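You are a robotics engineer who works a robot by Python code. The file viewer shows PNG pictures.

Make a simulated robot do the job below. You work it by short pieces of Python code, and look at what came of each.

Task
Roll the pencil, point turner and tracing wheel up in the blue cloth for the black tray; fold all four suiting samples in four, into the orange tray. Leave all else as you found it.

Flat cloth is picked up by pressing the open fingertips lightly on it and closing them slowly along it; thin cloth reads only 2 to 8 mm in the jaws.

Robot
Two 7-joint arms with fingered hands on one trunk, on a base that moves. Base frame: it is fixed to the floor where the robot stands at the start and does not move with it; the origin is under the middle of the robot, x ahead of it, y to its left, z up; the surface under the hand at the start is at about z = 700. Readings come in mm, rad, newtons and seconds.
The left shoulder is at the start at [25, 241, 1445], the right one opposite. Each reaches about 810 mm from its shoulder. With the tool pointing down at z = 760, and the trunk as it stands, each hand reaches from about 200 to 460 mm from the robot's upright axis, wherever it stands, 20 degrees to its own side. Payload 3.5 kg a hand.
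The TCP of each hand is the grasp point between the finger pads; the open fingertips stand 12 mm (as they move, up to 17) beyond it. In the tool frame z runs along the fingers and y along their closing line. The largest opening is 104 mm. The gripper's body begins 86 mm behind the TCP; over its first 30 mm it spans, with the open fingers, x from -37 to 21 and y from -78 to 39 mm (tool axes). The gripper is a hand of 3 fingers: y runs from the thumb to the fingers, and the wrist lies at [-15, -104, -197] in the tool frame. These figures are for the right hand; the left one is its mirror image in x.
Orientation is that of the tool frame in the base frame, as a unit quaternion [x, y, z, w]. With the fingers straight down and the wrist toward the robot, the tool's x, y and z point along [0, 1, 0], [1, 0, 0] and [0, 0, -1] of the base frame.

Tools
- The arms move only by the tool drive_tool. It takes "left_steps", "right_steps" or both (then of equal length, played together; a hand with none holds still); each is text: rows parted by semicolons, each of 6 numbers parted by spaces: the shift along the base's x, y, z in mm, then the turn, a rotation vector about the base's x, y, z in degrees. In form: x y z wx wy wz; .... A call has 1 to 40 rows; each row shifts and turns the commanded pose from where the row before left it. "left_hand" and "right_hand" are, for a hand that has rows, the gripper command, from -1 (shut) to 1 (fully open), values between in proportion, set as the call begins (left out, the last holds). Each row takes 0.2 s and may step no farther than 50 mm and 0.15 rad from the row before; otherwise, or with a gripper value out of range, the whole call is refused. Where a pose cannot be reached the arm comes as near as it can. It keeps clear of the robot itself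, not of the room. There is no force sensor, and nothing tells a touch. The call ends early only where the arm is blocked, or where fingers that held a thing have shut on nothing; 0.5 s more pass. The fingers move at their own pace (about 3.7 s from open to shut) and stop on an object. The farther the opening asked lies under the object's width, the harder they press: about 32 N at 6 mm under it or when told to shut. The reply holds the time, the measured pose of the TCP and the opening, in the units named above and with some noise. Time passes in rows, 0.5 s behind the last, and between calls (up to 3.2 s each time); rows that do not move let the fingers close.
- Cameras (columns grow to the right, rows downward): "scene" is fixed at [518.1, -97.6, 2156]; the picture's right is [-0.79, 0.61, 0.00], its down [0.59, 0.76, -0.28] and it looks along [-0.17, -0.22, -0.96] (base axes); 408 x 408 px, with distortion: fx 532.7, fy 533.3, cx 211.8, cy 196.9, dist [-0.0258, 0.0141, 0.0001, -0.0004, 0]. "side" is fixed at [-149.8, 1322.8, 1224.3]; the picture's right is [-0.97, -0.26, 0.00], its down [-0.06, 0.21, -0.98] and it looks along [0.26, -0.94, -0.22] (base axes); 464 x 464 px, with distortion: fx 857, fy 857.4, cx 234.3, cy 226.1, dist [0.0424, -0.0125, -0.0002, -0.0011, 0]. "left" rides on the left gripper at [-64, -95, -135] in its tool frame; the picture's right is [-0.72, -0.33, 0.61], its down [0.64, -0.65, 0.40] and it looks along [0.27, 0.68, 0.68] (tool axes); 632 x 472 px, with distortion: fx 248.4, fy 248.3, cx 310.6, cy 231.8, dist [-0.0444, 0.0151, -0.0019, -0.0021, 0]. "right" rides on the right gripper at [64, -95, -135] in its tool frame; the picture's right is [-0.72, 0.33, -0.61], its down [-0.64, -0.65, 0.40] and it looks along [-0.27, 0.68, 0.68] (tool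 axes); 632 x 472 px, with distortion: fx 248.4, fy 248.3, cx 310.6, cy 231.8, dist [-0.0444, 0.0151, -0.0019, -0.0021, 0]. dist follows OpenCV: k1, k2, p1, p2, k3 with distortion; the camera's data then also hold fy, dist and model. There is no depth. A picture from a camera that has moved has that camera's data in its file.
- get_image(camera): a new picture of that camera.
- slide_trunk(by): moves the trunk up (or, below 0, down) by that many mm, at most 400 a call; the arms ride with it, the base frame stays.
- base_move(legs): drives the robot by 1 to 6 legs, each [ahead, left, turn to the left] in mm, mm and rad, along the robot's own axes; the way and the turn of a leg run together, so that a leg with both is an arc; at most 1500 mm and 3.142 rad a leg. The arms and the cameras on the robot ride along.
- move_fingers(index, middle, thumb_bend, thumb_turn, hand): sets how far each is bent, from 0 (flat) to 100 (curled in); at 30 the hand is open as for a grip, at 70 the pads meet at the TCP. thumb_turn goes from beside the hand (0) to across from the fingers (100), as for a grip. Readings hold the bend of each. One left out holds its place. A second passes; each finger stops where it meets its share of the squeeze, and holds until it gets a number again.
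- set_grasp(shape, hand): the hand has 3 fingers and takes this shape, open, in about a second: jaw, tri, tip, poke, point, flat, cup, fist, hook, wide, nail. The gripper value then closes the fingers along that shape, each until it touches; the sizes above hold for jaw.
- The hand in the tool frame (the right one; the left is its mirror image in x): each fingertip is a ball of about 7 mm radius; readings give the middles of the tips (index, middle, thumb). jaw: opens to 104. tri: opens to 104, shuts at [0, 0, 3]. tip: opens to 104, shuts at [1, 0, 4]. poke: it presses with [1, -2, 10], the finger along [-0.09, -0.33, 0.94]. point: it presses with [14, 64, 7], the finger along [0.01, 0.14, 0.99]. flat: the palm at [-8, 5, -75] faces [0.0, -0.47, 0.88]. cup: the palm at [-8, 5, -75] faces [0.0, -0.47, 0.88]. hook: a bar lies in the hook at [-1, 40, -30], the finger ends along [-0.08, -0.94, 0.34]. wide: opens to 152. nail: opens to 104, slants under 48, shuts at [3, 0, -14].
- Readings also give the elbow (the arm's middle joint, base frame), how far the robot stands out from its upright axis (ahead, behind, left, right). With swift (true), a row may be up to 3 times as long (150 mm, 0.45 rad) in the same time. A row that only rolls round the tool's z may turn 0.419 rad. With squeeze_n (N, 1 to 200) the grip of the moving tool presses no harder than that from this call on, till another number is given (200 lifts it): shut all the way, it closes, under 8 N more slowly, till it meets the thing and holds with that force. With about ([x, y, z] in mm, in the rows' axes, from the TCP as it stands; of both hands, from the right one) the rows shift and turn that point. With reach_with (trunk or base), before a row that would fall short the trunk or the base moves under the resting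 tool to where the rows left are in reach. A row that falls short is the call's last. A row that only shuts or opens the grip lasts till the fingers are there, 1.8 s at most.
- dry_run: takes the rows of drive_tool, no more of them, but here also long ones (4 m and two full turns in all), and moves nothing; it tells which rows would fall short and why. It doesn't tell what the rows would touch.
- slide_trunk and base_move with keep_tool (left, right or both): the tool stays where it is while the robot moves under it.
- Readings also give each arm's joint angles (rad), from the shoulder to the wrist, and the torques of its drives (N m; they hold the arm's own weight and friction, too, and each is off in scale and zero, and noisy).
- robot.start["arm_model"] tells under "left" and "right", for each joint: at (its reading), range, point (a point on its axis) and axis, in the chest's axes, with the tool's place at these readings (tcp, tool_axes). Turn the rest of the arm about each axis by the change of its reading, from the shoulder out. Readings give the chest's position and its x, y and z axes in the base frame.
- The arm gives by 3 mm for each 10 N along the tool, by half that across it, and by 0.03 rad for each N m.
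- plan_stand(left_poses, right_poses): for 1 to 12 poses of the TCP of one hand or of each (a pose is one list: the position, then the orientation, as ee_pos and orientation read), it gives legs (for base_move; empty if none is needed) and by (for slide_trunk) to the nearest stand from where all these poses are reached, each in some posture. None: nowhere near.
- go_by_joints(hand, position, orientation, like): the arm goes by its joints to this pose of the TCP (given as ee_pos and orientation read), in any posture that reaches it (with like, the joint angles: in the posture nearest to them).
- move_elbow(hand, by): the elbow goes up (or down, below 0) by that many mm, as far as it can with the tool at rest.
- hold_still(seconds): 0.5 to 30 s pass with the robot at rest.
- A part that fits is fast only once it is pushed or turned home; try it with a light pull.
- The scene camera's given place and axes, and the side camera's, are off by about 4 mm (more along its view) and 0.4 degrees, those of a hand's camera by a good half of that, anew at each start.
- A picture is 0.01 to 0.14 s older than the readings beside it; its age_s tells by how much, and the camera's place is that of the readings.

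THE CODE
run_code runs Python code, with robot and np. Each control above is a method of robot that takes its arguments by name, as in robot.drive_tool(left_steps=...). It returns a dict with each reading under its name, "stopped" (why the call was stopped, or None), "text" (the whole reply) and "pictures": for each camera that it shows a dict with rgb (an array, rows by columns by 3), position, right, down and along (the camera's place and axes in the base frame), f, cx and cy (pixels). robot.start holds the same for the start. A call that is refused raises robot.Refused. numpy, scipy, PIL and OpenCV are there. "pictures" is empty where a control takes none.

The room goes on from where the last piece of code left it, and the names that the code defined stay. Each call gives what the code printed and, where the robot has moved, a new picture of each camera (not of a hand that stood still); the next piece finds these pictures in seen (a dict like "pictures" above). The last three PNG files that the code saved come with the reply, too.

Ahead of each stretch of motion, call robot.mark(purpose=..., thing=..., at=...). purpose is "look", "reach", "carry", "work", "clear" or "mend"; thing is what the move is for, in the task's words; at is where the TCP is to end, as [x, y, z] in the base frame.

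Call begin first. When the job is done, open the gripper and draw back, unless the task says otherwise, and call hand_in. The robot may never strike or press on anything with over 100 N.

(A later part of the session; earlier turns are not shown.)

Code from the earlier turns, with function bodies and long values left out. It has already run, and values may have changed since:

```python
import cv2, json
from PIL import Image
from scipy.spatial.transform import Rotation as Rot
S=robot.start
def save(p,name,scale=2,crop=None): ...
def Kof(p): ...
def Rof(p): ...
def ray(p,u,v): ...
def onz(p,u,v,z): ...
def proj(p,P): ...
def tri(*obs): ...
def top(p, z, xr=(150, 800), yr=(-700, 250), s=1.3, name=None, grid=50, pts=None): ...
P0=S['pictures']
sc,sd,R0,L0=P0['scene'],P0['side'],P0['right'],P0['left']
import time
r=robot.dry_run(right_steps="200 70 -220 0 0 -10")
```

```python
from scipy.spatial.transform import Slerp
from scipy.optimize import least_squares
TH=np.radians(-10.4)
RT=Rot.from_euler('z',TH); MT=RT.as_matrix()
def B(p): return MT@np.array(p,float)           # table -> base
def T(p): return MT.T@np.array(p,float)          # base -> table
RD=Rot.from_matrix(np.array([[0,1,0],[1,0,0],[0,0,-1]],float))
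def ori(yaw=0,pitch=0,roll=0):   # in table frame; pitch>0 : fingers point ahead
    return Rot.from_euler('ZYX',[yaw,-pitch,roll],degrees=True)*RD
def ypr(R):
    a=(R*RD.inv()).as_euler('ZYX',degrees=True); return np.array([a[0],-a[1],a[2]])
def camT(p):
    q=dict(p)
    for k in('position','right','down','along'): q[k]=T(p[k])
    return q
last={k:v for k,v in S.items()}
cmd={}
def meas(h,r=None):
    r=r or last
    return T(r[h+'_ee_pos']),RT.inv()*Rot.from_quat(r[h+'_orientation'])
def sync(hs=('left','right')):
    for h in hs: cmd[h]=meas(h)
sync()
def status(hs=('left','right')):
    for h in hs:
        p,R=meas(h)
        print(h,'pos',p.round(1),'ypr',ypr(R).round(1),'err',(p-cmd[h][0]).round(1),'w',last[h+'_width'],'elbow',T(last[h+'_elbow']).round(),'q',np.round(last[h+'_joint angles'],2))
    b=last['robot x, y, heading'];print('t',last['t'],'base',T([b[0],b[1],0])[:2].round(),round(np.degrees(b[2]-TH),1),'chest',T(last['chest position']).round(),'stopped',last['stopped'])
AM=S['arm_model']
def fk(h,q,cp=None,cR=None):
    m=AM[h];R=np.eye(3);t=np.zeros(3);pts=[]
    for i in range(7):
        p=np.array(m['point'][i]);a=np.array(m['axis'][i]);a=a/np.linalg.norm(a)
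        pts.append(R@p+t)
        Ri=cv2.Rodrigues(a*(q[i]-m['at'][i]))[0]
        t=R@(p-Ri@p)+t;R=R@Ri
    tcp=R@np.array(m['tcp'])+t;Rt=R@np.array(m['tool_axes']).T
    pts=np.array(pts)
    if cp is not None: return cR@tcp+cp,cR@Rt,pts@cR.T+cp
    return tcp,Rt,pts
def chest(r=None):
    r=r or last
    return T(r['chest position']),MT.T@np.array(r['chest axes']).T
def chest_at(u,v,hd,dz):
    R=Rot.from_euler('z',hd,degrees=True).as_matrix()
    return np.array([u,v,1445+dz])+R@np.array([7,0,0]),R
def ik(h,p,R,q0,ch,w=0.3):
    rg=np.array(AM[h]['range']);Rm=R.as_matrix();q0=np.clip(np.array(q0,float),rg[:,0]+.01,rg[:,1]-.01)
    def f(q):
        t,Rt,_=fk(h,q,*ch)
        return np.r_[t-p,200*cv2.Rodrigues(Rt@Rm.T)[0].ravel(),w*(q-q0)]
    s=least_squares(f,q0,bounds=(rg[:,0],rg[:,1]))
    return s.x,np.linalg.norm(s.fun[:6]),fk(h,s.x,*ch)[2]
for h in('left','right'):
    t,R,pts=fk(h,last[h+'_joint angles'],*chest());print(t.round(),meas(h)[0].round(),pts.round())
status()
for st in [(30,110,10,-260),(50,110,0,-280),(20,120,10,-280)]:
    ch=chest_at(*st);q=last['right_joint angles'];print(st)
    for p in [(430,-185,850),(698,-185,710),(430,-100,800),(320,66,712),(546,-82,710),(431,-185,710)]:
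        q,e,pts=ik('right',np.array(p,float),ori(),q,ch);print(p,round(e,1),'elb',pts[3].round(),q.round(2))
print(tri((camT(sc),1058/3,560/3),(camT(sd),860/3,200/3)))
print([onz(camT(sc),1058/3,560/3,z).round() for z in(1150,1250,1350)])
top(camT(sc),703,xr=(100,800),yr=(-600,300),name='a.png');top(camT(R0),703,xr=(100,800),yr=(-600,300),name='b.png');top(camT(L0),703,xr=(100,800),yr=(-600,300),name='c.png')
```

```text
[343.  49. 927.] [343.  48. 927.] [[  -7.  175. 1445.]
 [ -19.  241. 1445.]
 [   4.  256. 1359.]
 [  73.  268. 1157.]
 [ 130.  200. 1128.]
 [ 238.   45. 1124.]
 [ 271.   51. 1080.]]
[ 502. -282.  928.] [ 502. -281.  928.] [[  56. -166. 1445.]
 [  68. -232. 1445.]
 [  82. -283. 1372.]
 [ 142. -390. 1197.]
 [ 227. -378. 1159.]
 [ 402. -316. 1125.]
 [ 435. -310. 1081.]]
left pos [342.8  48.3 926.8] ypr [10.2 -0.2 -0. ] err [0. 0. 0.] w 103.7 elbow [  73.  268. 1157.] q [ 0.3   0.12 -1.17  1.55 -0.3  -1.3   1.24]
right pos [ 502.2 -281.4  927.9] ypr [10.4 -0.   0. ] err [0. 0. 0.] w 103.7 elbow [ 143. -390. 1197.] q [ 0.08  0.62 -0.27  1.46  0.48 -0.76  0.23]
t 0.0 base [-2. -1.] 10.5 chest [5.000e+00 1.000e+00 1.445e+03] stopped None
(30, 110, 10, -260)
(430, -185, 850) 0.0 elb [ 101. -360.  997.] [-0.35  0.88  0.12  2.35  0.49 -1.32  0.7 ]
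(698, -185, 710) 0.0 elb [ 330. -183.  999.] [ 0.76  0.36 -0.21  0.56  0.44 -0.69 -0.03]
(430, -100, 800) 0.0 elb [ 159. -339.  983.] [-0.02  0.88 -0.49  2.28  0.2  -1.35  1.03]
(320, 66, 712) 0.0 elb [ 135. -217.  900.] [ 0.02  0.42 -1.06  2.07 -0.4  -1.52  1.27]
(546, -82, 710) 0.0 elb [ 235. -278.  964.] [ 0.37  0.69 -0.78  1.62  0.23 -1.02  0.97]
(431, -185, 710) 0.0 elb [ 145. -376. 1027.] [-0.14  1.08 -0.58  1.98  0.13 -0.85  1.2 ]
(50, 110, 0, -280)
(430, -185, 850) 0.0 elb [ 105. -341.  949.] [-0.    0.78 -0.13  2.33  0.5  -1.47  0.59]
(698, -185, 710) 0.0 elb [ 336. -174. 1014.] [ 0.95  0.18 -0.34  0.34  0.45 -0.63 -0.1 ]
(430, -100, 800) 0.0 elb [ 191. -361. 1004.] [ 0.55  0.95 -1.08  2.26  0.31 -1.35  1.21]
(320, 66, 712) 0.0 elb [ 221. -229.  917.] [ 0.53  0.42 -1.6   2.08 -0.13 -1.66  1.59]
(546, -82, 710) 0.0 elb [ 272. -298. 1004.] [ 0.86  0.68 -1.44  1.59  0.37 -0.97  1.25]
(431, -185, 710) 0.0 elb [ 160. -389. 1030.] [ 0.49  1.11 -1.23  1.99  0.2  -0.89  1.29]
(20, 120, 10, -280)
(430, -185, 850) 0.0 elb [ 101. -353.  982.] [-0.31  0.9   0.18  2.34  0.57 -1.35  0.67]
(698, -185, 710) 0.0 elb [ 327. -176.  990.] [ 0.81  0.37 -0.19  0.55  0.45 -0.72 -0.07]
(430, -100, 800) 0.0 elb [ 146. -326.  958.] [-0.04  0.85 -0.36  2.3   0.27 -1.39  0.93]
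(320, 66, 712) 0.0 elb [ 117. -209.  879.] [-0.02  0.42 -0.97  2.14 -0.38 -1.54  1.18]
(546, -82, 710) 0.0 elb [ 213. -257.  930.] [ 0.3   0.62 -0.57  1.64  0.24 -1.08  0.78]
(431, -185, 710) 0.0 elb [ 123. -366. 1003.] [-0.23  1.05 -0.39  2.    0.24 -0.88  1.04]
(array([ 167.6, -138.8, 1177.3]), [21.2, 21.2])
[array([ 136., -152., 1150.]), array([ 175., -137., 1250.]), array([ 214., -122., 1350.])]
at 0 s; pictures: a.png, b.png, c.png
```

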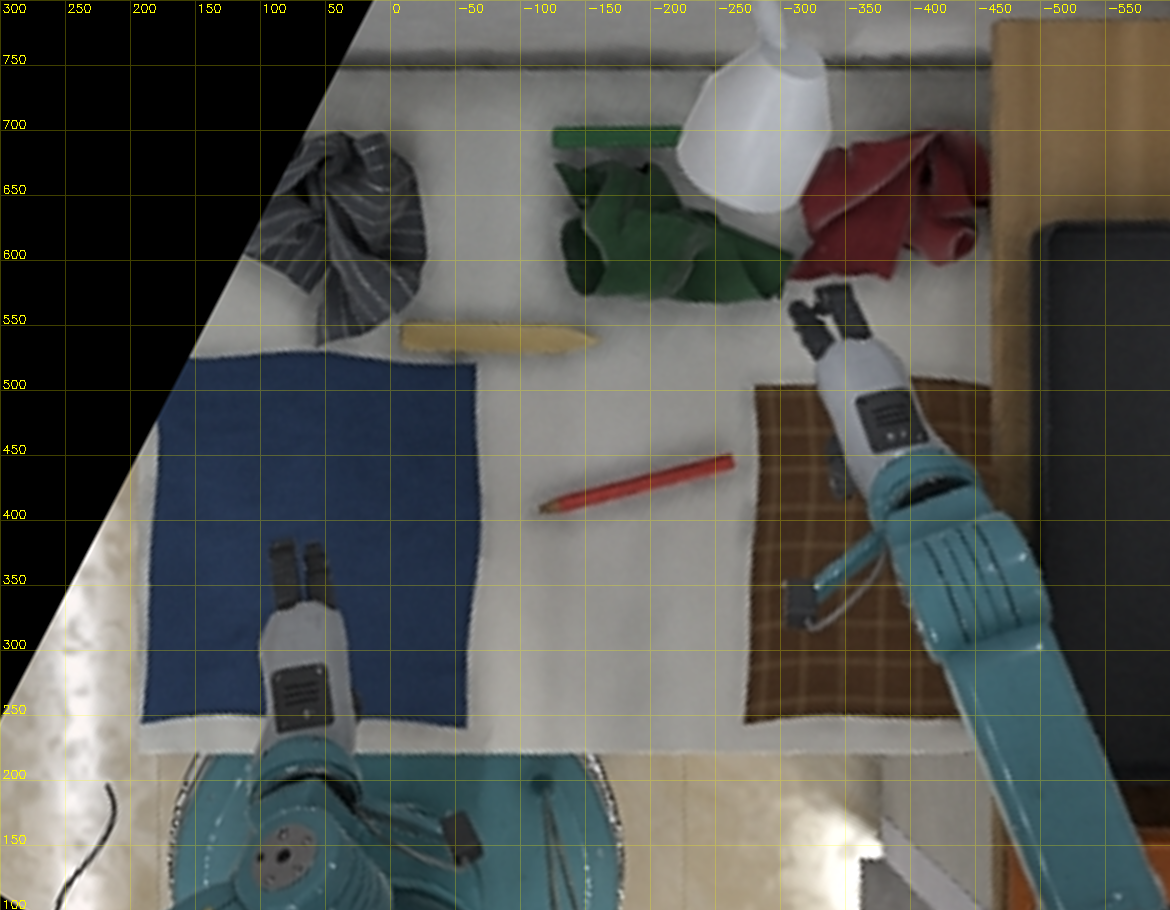

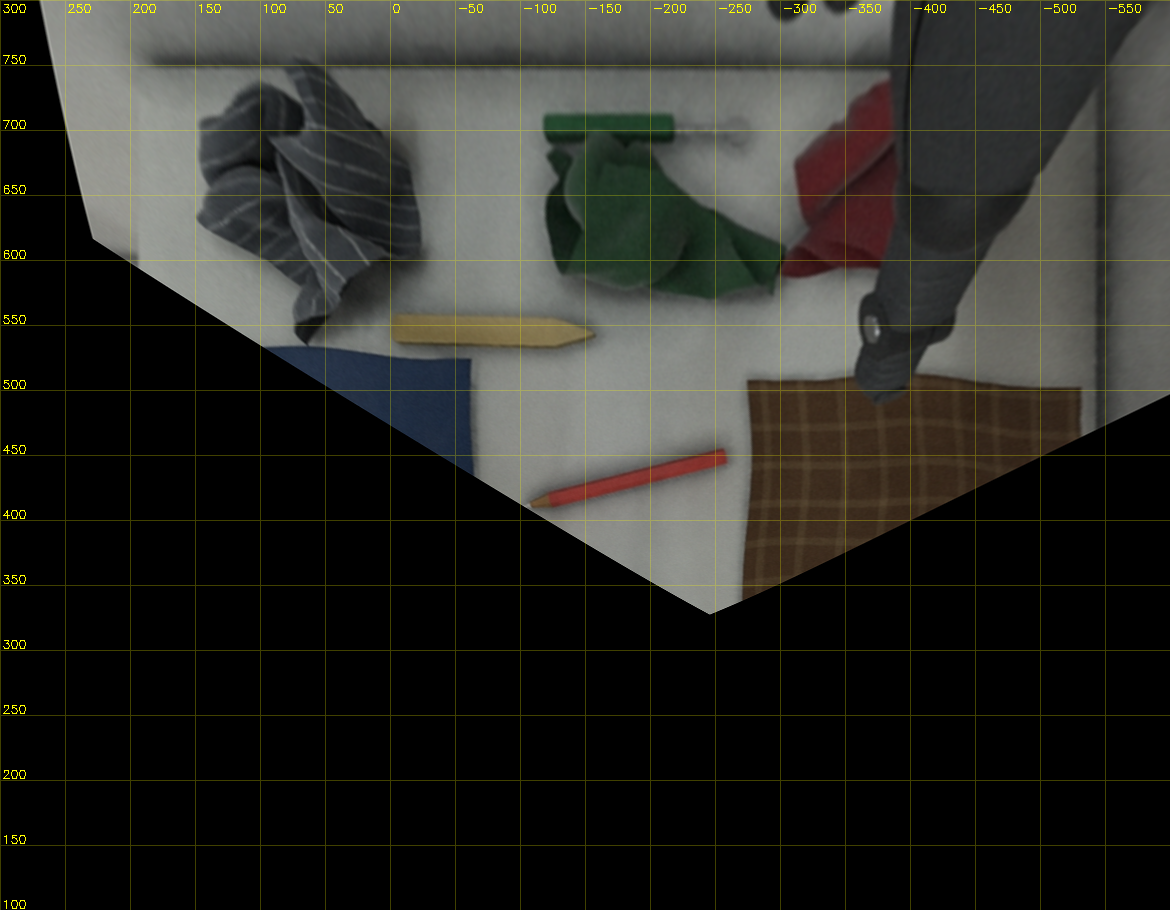

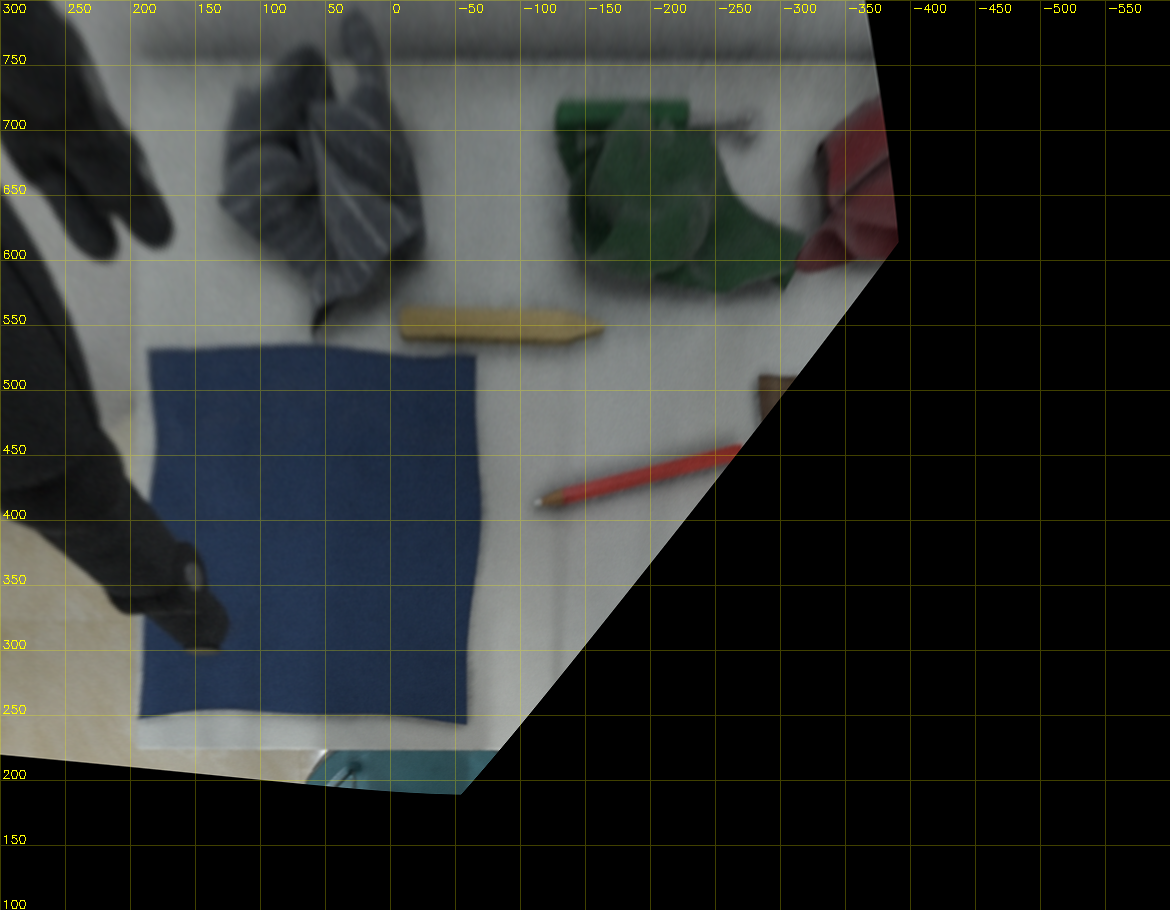

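```python
def mark(purpose,thing,at): robot.mark(purpose=purpose,thing=thing,at=[float(x) for x in B(at).round()])
def upd(r):
    global last
    last=dict(last);last.update(r);return r
def base_to(u,v,hd=None,keep=None,via=None):
    b=last['robot x, y, heading'];pos=np.array(b[:2],float);h=b[2];legs=[]
    for (uu,vv,hh) in (via or [])+[(u,v,hd)]:
        tgt=B([uu,vv,0])[:2];h2=h if hh is None else TH+np.radians(hh);d=h2-h
        dd=np.array([[np.cos(h),np.sin(h)],[-np.sin(h),np.cos(h)]])@(tgt-pos)
        if abs(d)>1e-4:
            V=np.array([[np.sin(d),-(1-np.cos(d))],[1-np.cos(d),np.sin(d)]])/d;dd=np.linalg.solve(V,dd)
        legs.append([float(dd[0]),float(dd[1]),float(d)]);pos=tgt;h=h2
    kw={'keep_tool':keep} if keep else {}
    r=upd(robot.base_move(legs=legs,**kw));sync();return r
def trunk(by,keep=None):
    kw={'keep_tool':keep} if keep else {}
    r=upd(robot.slide_trunk(by=float(by),**kw));sync();return r
def _seg(p0,R0,p1,R1,n):
    sl=Slerp([0,1],Rot.concatenate([R0,R1]));return [(p0+(p1-p0)*(i+1)/n,sl((i+1)/n)) for i in range(n)]
def plan(way):
    """way: list of dict(left=(p,R|None),right=(p,R|None),v=mm per row,n=rows) -> poses per hand"""
    hs=[h for h in('left','right') if any(h in w for w in way)]
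    cur={h:cmd[h] for h in hs};out={h:[] for h in hs}
    for w in way:
        tg={};n=w.get('n',1)
        for h in hs:
            p,R=w.get(h,(None,None));p=cur[h][0] if p is None else np.array(p,float);R=cur[h][1] if R is None else R
            tg[h]=(p,R);n=max(n,int(np.ceil(np.linalg.norm(p-cur[h][0])/w.get('v',40)-1e-6)),int(np.ceil((R*cur[h][1].inv()).magnitude()/w.get('w',0.13)-1e-6)))
        for h in hs: out[h]+=_seg(*cur[h],*tg[h],n);cur[h]=tg[h]
    return out
def rows(h,poses,start=None):
    p0,R0=start or cmd[h];o=[]
    for p,R in poses:
        o.append(' '.join('%.3f'%x for x in np.r_[B(p-p0),B((R*R0.inv()).as_rotvec(degrees=True))]));p0,R0=p,R
    return '; '.join(o)
def gv(w): return float(np.clip(w/52-1,-1,1))
def go(*way,L=None,R=None,dry=False,poses=None,**kw):
    out=poses or plan(way);n=len(next(iter(out.values())))
    if dry:
        r=robot.dry_run(**{h+'_steps':rows(h,out[h][:40]) for h in out});print(n,'rows',r['text']);return
    for i in range(0,n,40):
        a={h+'_steps':rows(h,out[h][i:i+40]) for h in out}
        if i==0:
            if L is not None:a['left_hand']=gv(L)
            if R is not None:a['right_hand']=gv(R)
        r=upd(robot.drive_tool(**a,**kw))
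        for h in out: cmd[h]=out[h][i:i+40][-1]
        bad=r['stopped'] or any(np.linalg.norm(meas(h)[0]-cmd[h][0])>12 for h in out)
        if bad:
            print('!!',r['text'][:600]);status();sync();break
    return r
def pic(c):
    r=robot.get_image(camera=c);return camT(r['pictures'][c])
mark('reach','tracing wheel',[695,-200,712])
t0=time.time()
r=base_to(50,160);print(r['text']);status()
r=trunk(-130,'left');print(r['text']);status();print(time.time()-t0)
```

```text
t: 4.8
left_ee_pos: [386.0, 60.4, 926.7]
left_orientation: [0.708, 0.706, -0.001, -0.001]
left_width: 103.7
left_shape: jaw
left_bend: [30.0, 30.0, 30.0, 97.0]
left_fingertips: [[-5.4, 57.9, 2.8], [10.5, 59.2, 4.1], [-0.4, -59.0, 1.5]]
left_joint angles: [0.295, 0.12, -1.169, 1.546, -0.298, -1.304, 1.236]
left_joint torques: [6.3, -3.75, 1.66, 4.94, -0.47, 0.23, 0.05]
left_elbow: [160.0, 325.0, 1157.0]
right_ee_pos: [483.2, -292.5, 927.9]
right_orientation: [0.707, 0.707, 0.0, 0.0]
right_width: 103.7
right_shape: jaw
right_bend: [30.0, 30.0, 30.0, 97.0]
right_fingertips: [[6.1, 58.0, 3.0], [-10.3, 58.6, 4.7], [1.0, -58.8, 1.4]]
right_joint angles: [0.082, 0.62, -0.274, 1.464, 0.483, -0.759, 0.232]
right_joint torques: [7.12, 7.33, 3.7, 5.09, 0.16, 0.37, 0.2]
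right_elbow: [110.0, -334.0, 1197.0]
trunk travel left (down, up): [-539.0, 215.0]
robot x, y, heading: [38.7, 75.4, 0.003]
stands out: [520.0, 240.0, 320.0, 480.0]
chest position: [45.0, 74.8, 1445.2]
chest axes: [[0.9999, 0.0, -0.0138], [0.0, 1.0, 0.0], [0.0138, 0.0, 0.9999]]
stopped in leg 1: the robot was blocked (the scanner: something stands in the base's way); the commanded pose is now the measured one
left pos [368.8 129.1 926.7] ypr [10.2 -0.2 -0. ] err [0. 0. 0.] w 103.7 elbow [  99.  349. 1157.] q [ 0.3   0.12 -1.17  1.55 -0.3  -1.3   1.24]
right pos [ 528.1 -200.5  927.9] ypr [10.4 -0.   0. ] err [0. 0. 0.] w 103.7 elbow [ 168. -309. 1197.] q [ 0.08  0.62 -0.27  1.46  0.48 -0.76  0.23]
t 4.8 base [24. 81.] 10.6 chest [  31.   82. 1445.] stopped stopped in leg 1: the robot was blocked (the scanner: something stands in the base's way); the commanded pose is now the measured one
t: 6.8
left_ee_pos: [385.4, 61.8, 928.0]
left_orientation: [0.708, 0.706, -0.001, 0.0]
left_width: 103.7
left_shape: jaw
left_bend: [30.0, 30.0, 30.0, 97.0]
left_fingertips: [[-5.4, 57.9, 2.8], [10.5, 59.2, 4.1], [-0.4, -59.0, 1.5]]
left_joint angles: [0.337, 0.131, -1.131, 1.848, -0.255, -1.581, 1.115]
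left_joint torques: [6.67, -3.33, 1.73, 5.2, -0.45, 0.27, 0.07]
left_elbow: [174.0, 329.0, 1076.0]
right_ee_pos: [483.8, -297.4, 843.8]
right_orientation: [0.708, 0.706, -0.003, 0.004]
right_width: 103.7
right_shape: jaw
right_bend: [30.0, 30.0, 30.0, 97.0]
right_fingertips: [[6.1, 58.0, 3.0], [-10.3, 58.6, 4.7], [1.0, -58.8, 1.4]]
right_joint angles: [0.075, 0.623, -0.25, 1.482, 0.478, -0.756, 0.222]
right_joint torques: [6.05, 4.81, 3.52, 5.72, 0.06, 0.28, 0.23]
right_elbow: [110.0, -336.0, 1113.0]
trunk travel left (down, up): [-456.0, 298.0]
robot x, y, heading: [38.7, 75.4, 0.003]
stands out: [520.0, 240.0, 320.0, 480.0]
chest position: [52.5, 77.1, 1361.7]
chest axes: [[0.9993, -0.0002, -0.0363], [0.0001, 1.0, -0.0019], [0.0363, 0.0019, 0.9993]]
stopped: the arm was blocked; the commanded pose is now the measured one
left pos [367.9 130.4 928. ] ypr [10.2 -0.1 -0.1] err [0. 0. 0.] w 103.7 elbow [ 112.  355. 1076.] q [ 0.34  0.13 -1.13  1.85 -0.26 -1.58  1.12]
right pos [ 529.5 -205.2  843.8] ypr [10.2  0.1 -0.6] err [0. 0. 0.] w 103.7 elbow [ 169. -311. 1113.] q [ 0.08  0.62 -0.25  1.48  0.48 -0.76  0.22]
t 6.8 base [24. 81.] 10.6 chest [  38.   85. 1362.] stopped the arm was blocked; the commanded pose is now the measured one
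5.692563056945801
at 7 s; pictures: scene, right, left, side
```

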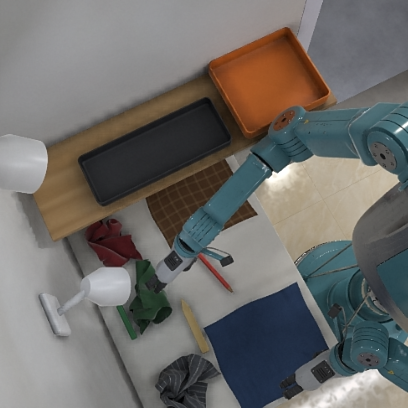

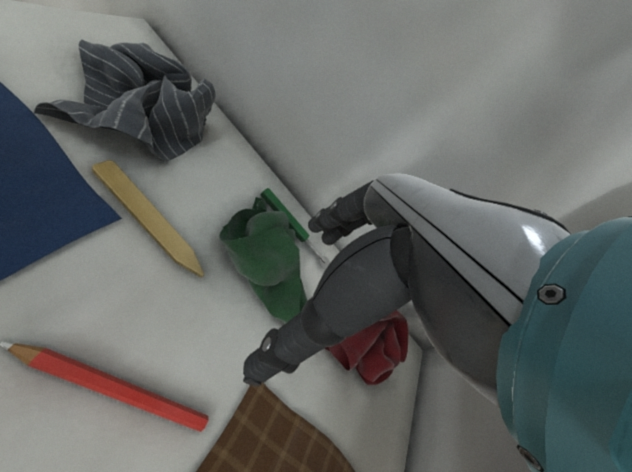

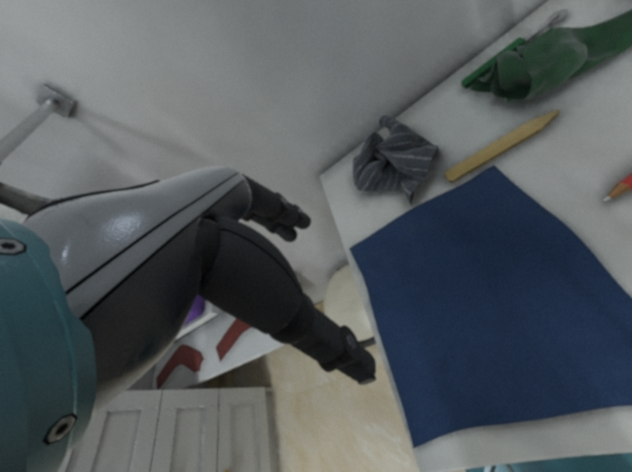

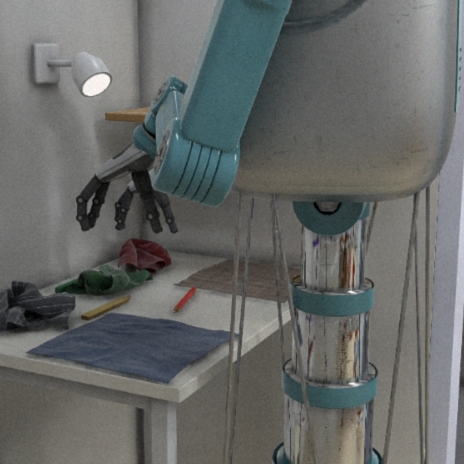

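```python
s1=pic('scene');sc0=camT(sc);sd0=camT(sd)
a=top(sc0,1080,xr=(-20,650),yr=(-620,-250),s=1.6);b=top(s1,1080,xr=(-20,650),yr=(-620,-250),s=1.6)
Image.fromarray(np.hstack([a,b])).save('a.png')
save(s1,'b.png',3)
d1=pic('side');save(d1,'c.png',3)
```

```text
at 7 s; pictures: a.png, b.png, c.png
```

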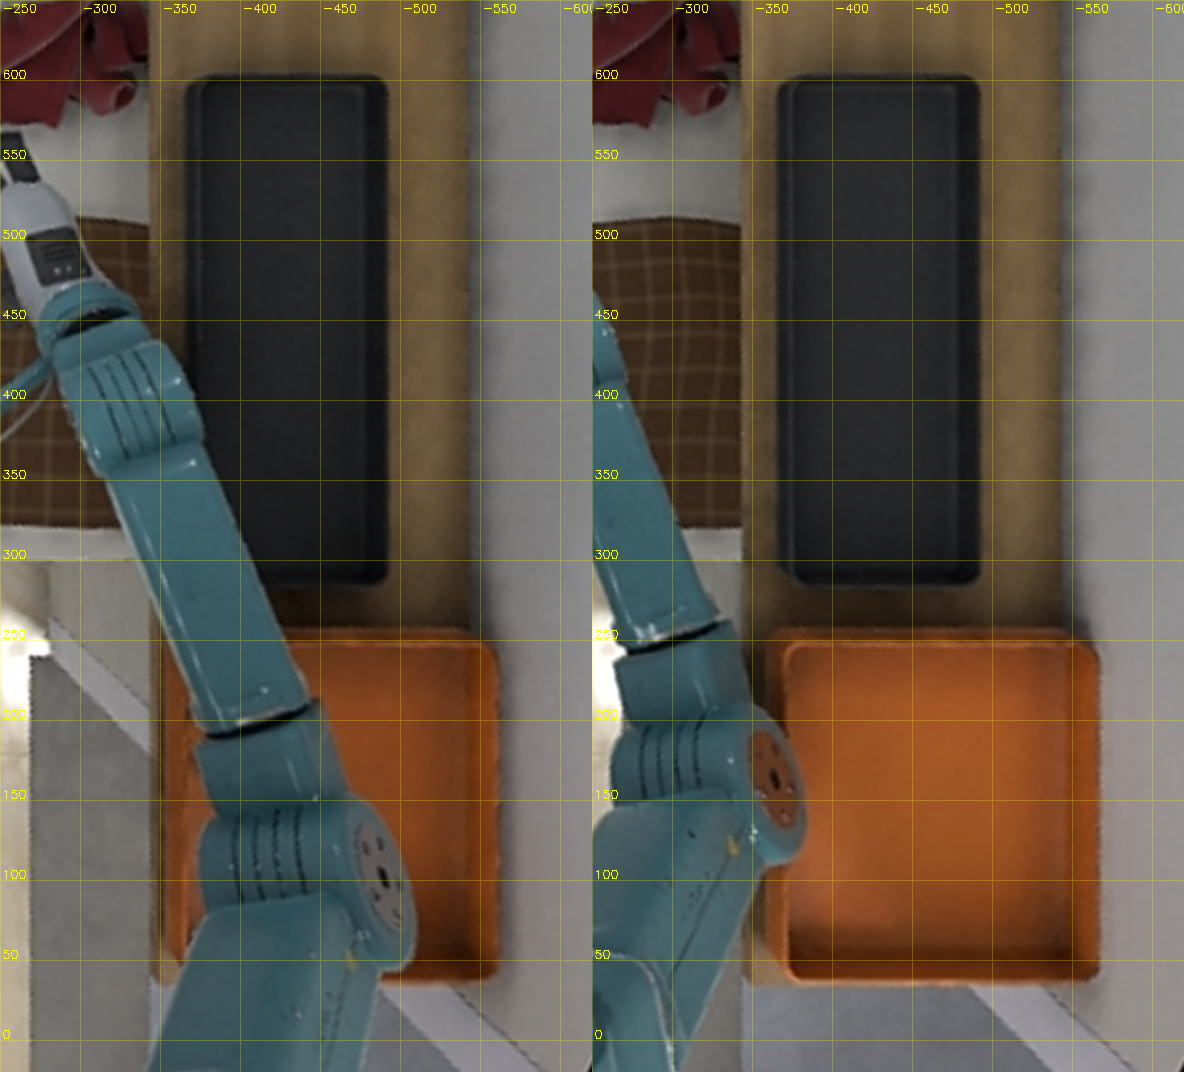

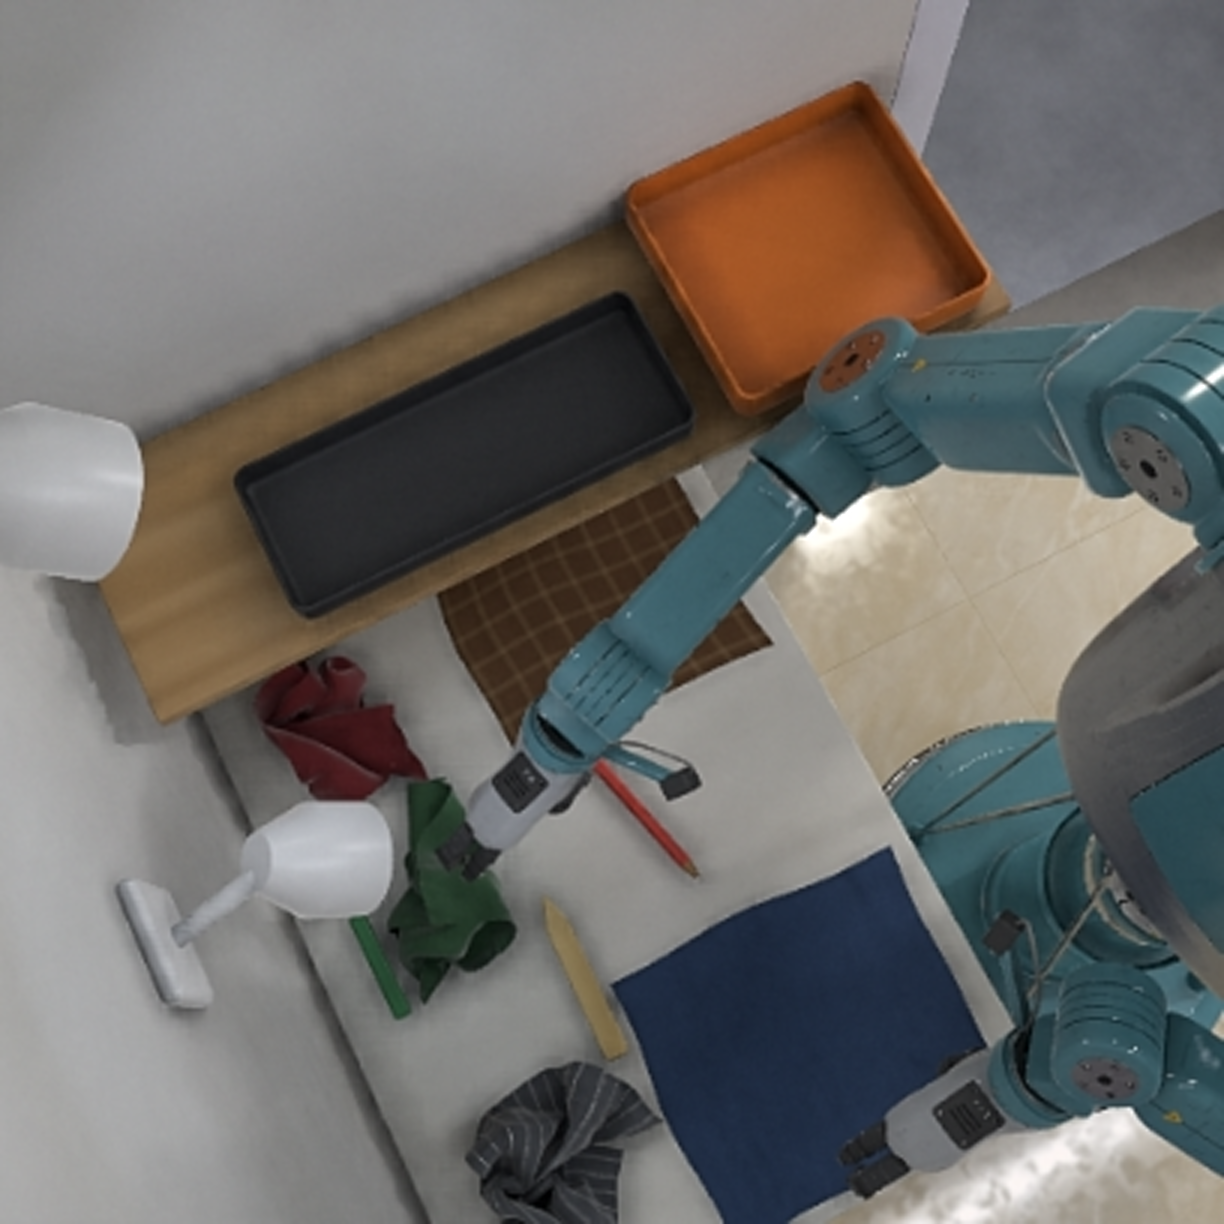

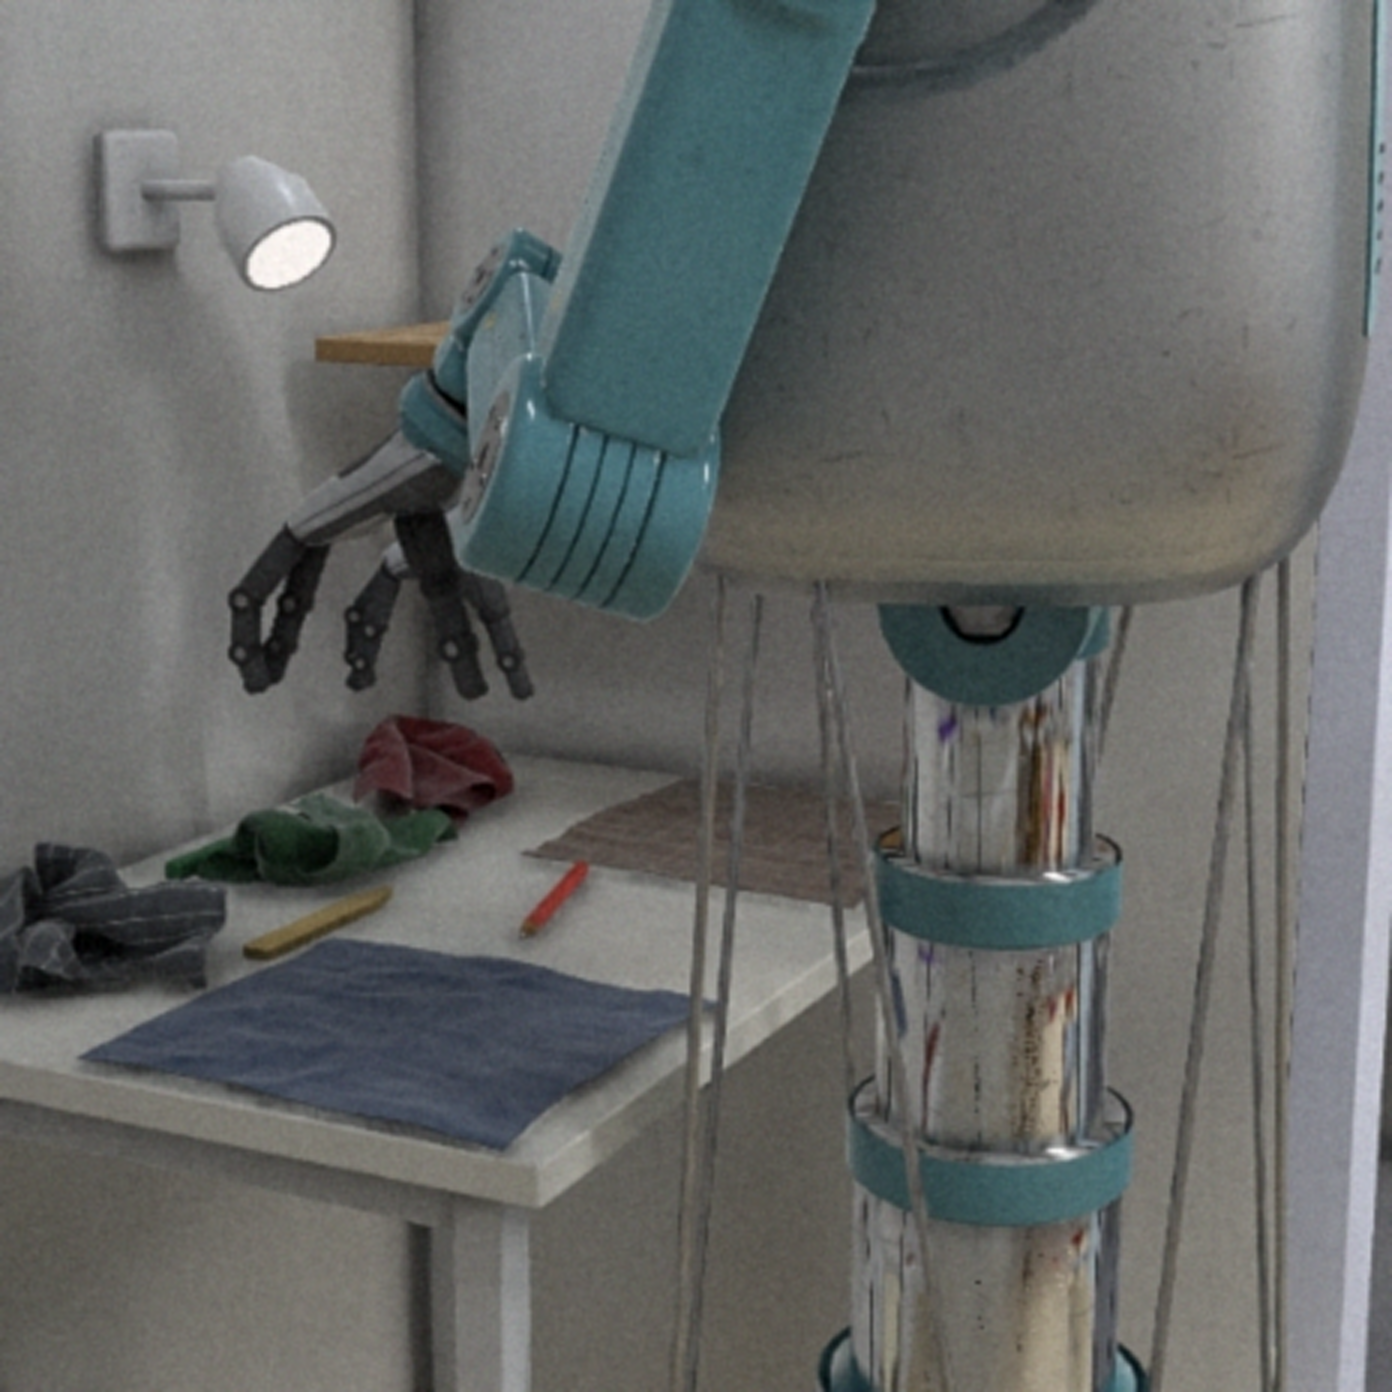

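```python
class Halt(Exception): pass
_upd0=upd
def chk(r):
    if r['stopped']:
        status();raise Halt(r['stopped'])
    return r
_b0,_t0=base_to,trunk
def base_to(*a,**k): return chk(_b0(*a,**k))
def trunk(*a,**k): return chk(_t0(*a,**k))
def dbox(P,lo,hi): return np.linalg.norm(np.maximum(np.maximum(np.array(lo)-P,P-np.array(hi)),0),axis=1)
def spheres(h,q,ch):
    t,R,pts=fk(h,q,*ch);sp=[]
    for a in np.linspace(0,1,6): sp.append((*(pts[1]+(pts[3]-pts[1])*a),70 if a in(0,1) else 58))
    for a in np.linspace(0.15,1,6): sp.append((*(pts[3]+(pts[5]-pts[3])*a),55 if a==1 else 45))
    m=1 if h=='right' else -1
    for l,r_ in [((-15*m,-75,-151),45),((-8*m,-30,-115),36),((0,10,-90),30),((64*m,-95,-135),22)]: sp.append((*(t+R@np.array(l)),r_))
    return np.array(sp)
def clear(h,q,ch):
    sp=spheres(h,q,ch);P=sp[:,:3];r_=sp[:,3]
    d={'shelf':dbox(P,(30,-560,1028),(757,-350,1052))-r_,'otray':dbox(P,(35,-560,1050),(258,-358,1088))-r_,'btray':dbox(P,(283,-494,1050),(604,-365,1082))-r_,
       'lamp':dbox(P,(585,-235,1095),(757,-140,1200))-r_,'wall':757-P[:,0]-r_,'rwall':P[:,1]+550-r_,'table':dbox(P,(223,-540,600),(749,195,703))-r_}
    k=min(d,key=lambda k:d[k].min());return round(float(d[k].min())),k,int(d[k].argmin())
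def preview(*way,poses=None,ch=None,verbose=True,q0=None):
    out=poses or plan(way);ch=ch or chest();res={}
    for h in out:
        q=np.array((q0 or {}).get(h,last[h+'_joint angles']));worst=(999,);emax=0;L=[]
        for i,(p,R) in enumerate(out[h]):
            q,e,pts=ik(h,p,R,q,ch);c=clear(h,q,ch);emax=max(emax,e);L.append((i,c,pts[3].round()))
            if c[0]<worst[0]: worst=c+(i,)
        res[h]=(worst,emax)
        if verbose: print(h,len(out[h]),'rows; clearance',worst,'ik err',round(emax,1),'end elbow',pts[3].round(),'q',q.round(2),'ext',round(np.linalg.norm(pts[5]-pts[1])))
        if verbose==2:
            for l in L: print(l)
    return res
_go0=go
def go(*way,force=False,**kw):
    if kw.get('dry'): return _go0(*way,**kw)
    if not force:
        res=preview(*way,poses=kw.get('poses'),verbose=False)
        for h,(w,e) in res.items():
            if w[0]<8 or e>6: raise Halt(f'precheck {h} {w} {e}')
    r=_go0(*way,**kw)
    if r['stopped'] or 'fell short' in r['text'] or 'falls short' in r['text']: raise Halt(r['stopped'] or 'short')
    return r
print(clear('right',last['right_joint angles'],chest()))
preview(dict(right=((560,-170,865),ori(8)),v=15),dict(right=((630,-190,850),ori(0)),v=20),verbose=2)
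for px in [(450,1230),(500,1215),(530,1210)]: print(onz(sd0,px[0]/3,px[1]/3,660).round())
Rc=pic('right');Lc=pic('left')
print(tri((Rc,121,218),(camT(R0),94.5,193),(camT(L0),432,186),(Lc,495,166)))
print(tri((Rc,203,276),(camT(R0),161,241),(camT(L0),486,141),(Lc,559,111)))
```

```text
(-14, 'otray', 5)
right 8 rows; clearance (-11, 'otray', 5, 0) ik err 0.0 end elbow [ 259. -247. 1123.] q [ 0.46  0.46 -0.33  1.04  0.37 -0.76  0.31] ext 531
(0, (-11, 'otray', 5), array([ 176., -304., 1113.]))
(1, (-7, 'otray', 5), array([ 183., -300., 1113.]))
(2, (-3, 'otray', 5), array([ 191., -295., 1113.]))
(3, (2, 'otray', 5), array([ 199., -290., 1113.]))
(4, (12, 'otray', 5), array([ 212., -280., 1113.]))
(5, (22, 'otray', 5), array([ 227., -270., 1115.]))
(6, (33, 'lamp', 11), array([ 243., -259., 1118.]))
(7, (21, 'lamp', 11), array([ 259., -247., 1123.]))
[261. 222. 660.]
[247. 196. 660.]
[236. 184. 660.]
(array([521.5, -65.1, 708.9]), [1.2, 0.9, 0.9, 1.6])
(array([ 538.5, -159.8,  712.9]), [1.9, 0.7, 2.1, 0.9])
at 7 s; pictures: none, as the robot has not moved
```

```python
mark('reach','tracing wheel',[697,-200,717])
way=[dict(right=((560,-172,858),ori(8)),v=20),dict(right=((625,-192,832),ori(0)),v=25)]
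preview(*way)
r=go(*way,R=32,force=True);status();print(r['text'])
print(clear('right',last['right_joint angles'],chest()))
```

```text
right 6 rows; clearance (-8, 'otray', 5, 0) ik err 0.0 end elbow [ 258. -243. 1121.] q [ 0.46  0.45 -0.34  0.98  0.37 -0.7   0.29] ext 539
left pos [368.9 129.  927.9] ypr [10.2 -0.2 -0. ] err [ 1.  -1.3 -0.1] w 103.7 elbow [ 112.  355. 1076.] q [ 0.34  0.13 -1.13  1.85 -0.26 -1.58  1.12]
right pos [ 626.2 -193.   830.6] ypr [ 0.2 -0.2  0.1] err [ 1.2 -1.  -1.4] w 32.7 elbow [ 258. -239. 1117.] q [ 0.45  0.42 -0.29  0.98  0.36 -0.7   0.24]
t 8.5 base [25. 81.] 10.6 chest [  39.   83. 1362.] stopped None
t: 8.5
left_ee_pos: [386.1, 60.3, 927.9]
left_orientation: [0.708, 0.706, -0.001, -0.001]
left_width: 103.7
left_shape: jaw
left_bend: [30.0, 30.0, 30.0, 97.0]
left_fingertips: [[-5.4, 57.9, 2.8], [10.5, 59.2, 4.1], [-0.4, -59.0, 1.5]]
left_joint angles: [0.337, 0.131, -1.131, 1.848, -0.257, -1.581, 1.115]
left_joint torques: [6.28, -3.59, 1.84, 4.91, -0.41, 0.29, 0.04]
left_elbow: [174.0, 329.0, 1076.0]
right_ee_pos: [581.1, -302.9, 830.6]
right_orientation: [0.767, 0.641, 0.0, -0.002]
right_width: 32.7
right_shape: jaw
right_bend: [63.0, 60.0, 58.0, 100.0]
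right_fingertips: [[5.4, 17.6, 2.0], [-10.6, 21.1, 2.9], [1.4, -17.7, 0.3]]
right_joint angles: [0.454, 0.421, -0.286, 0.976, 0.361, -0.705, 0.243]
right_joint torques: [10.27, 5.59, 2.81, 5.71, 0.06, 0.36, 0.24]
right_elbow: [211.0, -282.0, 1117.0]
right joints allow a turn about the tool's z of: [1.222, -0.698]
trunk travel left (down, up): [-456.0, 298.0]
robot x, y, heading: [38.8, 75.4, 0.003]
stands out: [600.0, 240.0, 320.0, 430.0]
chest position: [53.4, 74.8, 1361.6]
chest axes: [[0.9993, 0.0, -0.0369], [0.0, 1.0, 0.0], [0.0369, 0.0, 0.9993]]
(37, 'lamp', 11)
at 8 s; pictures: scene, right, side
```

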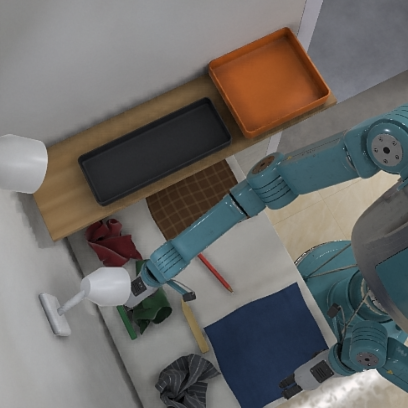

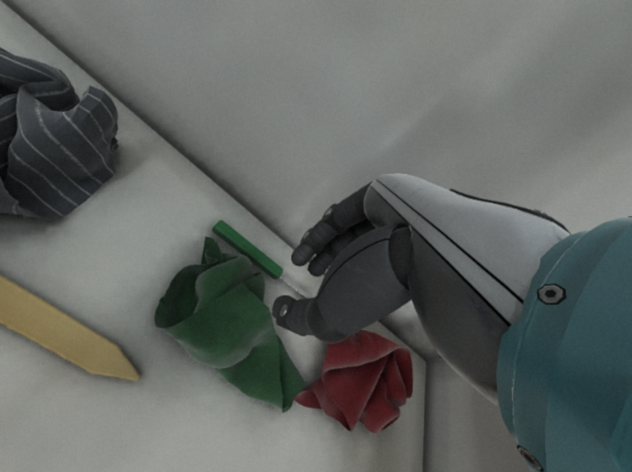

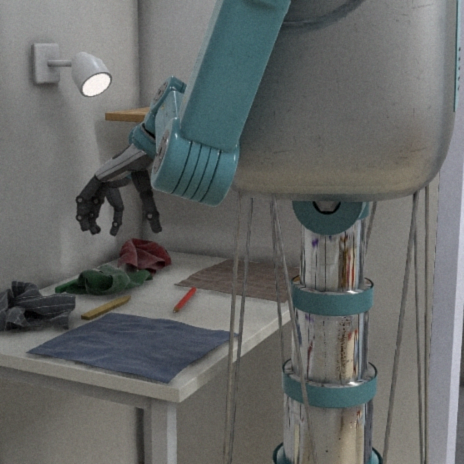

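```python
R1=camT(seen['right']);R0t=camT(R0);L0t=camT(L0)
save(R1,'a.png',4,(140,190,360,420));save(Rc,'b.png',4,(200,150,360,330));
print('turner tip',tri((R1,141,379.5),(Rc,203.5,276),(R0t,161.5,241),(L0t,486,141),(Lc,559,111)))
top(R1,716,xr=(560,780),yr=(-330,-60),s=4,name='c.png',grid=20)
def chest_dz(dz,du=0,dv=0,dh=0):
    cp,cR=chest();Rz=Rot.from_euler('z',dh,degrees=True).as_matrix()
    return cp+np.array([du,dv,dz]),Rz@cR
def pre_body(dz=0,du=0,dv=0,dh=0,keep=('left','right'),n=6):
    out={}
    for h in('left','right'):
        q=np.array(last[h+'_joint angles']);w=(999,);em=0
        for a in np.linspace(0,1,n+1)[1:]:
            ch=chest_dz(dz*a,du*a,dv*a,dh*a)
            if h in keep: q,e,pts=ik(h,*cmd[h],q,ch);em=max(em,e)
            t,_,pts=fk(h,q,*ch);c=clear(h,q,ch)
            if c[0]<w[0]:w=c
        print(h,'clearance',w,'err',round(em,1),'elbow',pts[3].round(),'tcp',t.round(),'q',q.round(2));out[h]=q
    return out,ch
q0,ch=pre_body(-150)
preview(dict(right=((697,-200,800),None)),dict(right=((697,-200,717),None)),ch=ch,q0=q0)
```

```text
turner tip (array([ 540.9, -159.9,  709.9]), [2.8, 1.8, 0.4, 2.8, 1.4])
left clearance (198, 'table', 5) err 0.0 elbow [ 88. 229. 932.] tcp [368. 130. 928.] q [ 0.16 -0.29 -0.79  2.15 -0.59 -1.88  0.45]
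right clearance (-7, 'shelf', 5) err 0.0 elbow [ 257. -296.  996.] tcp [ 625. -192.  832.] q [ 0.46  0.63 -0.29  1.52  0.45 -1.17  0.42]
right 5 rows; clearance (8, 'shelf', 5, 0) ik err 0.0 end elbow [ 340. -215. 1035.] q [ 0.86  0.42 -0.68  0.48  0.72 -0.55  0.14] ext 577
at 8 s; pictures: a.png, b.png, c.png
```

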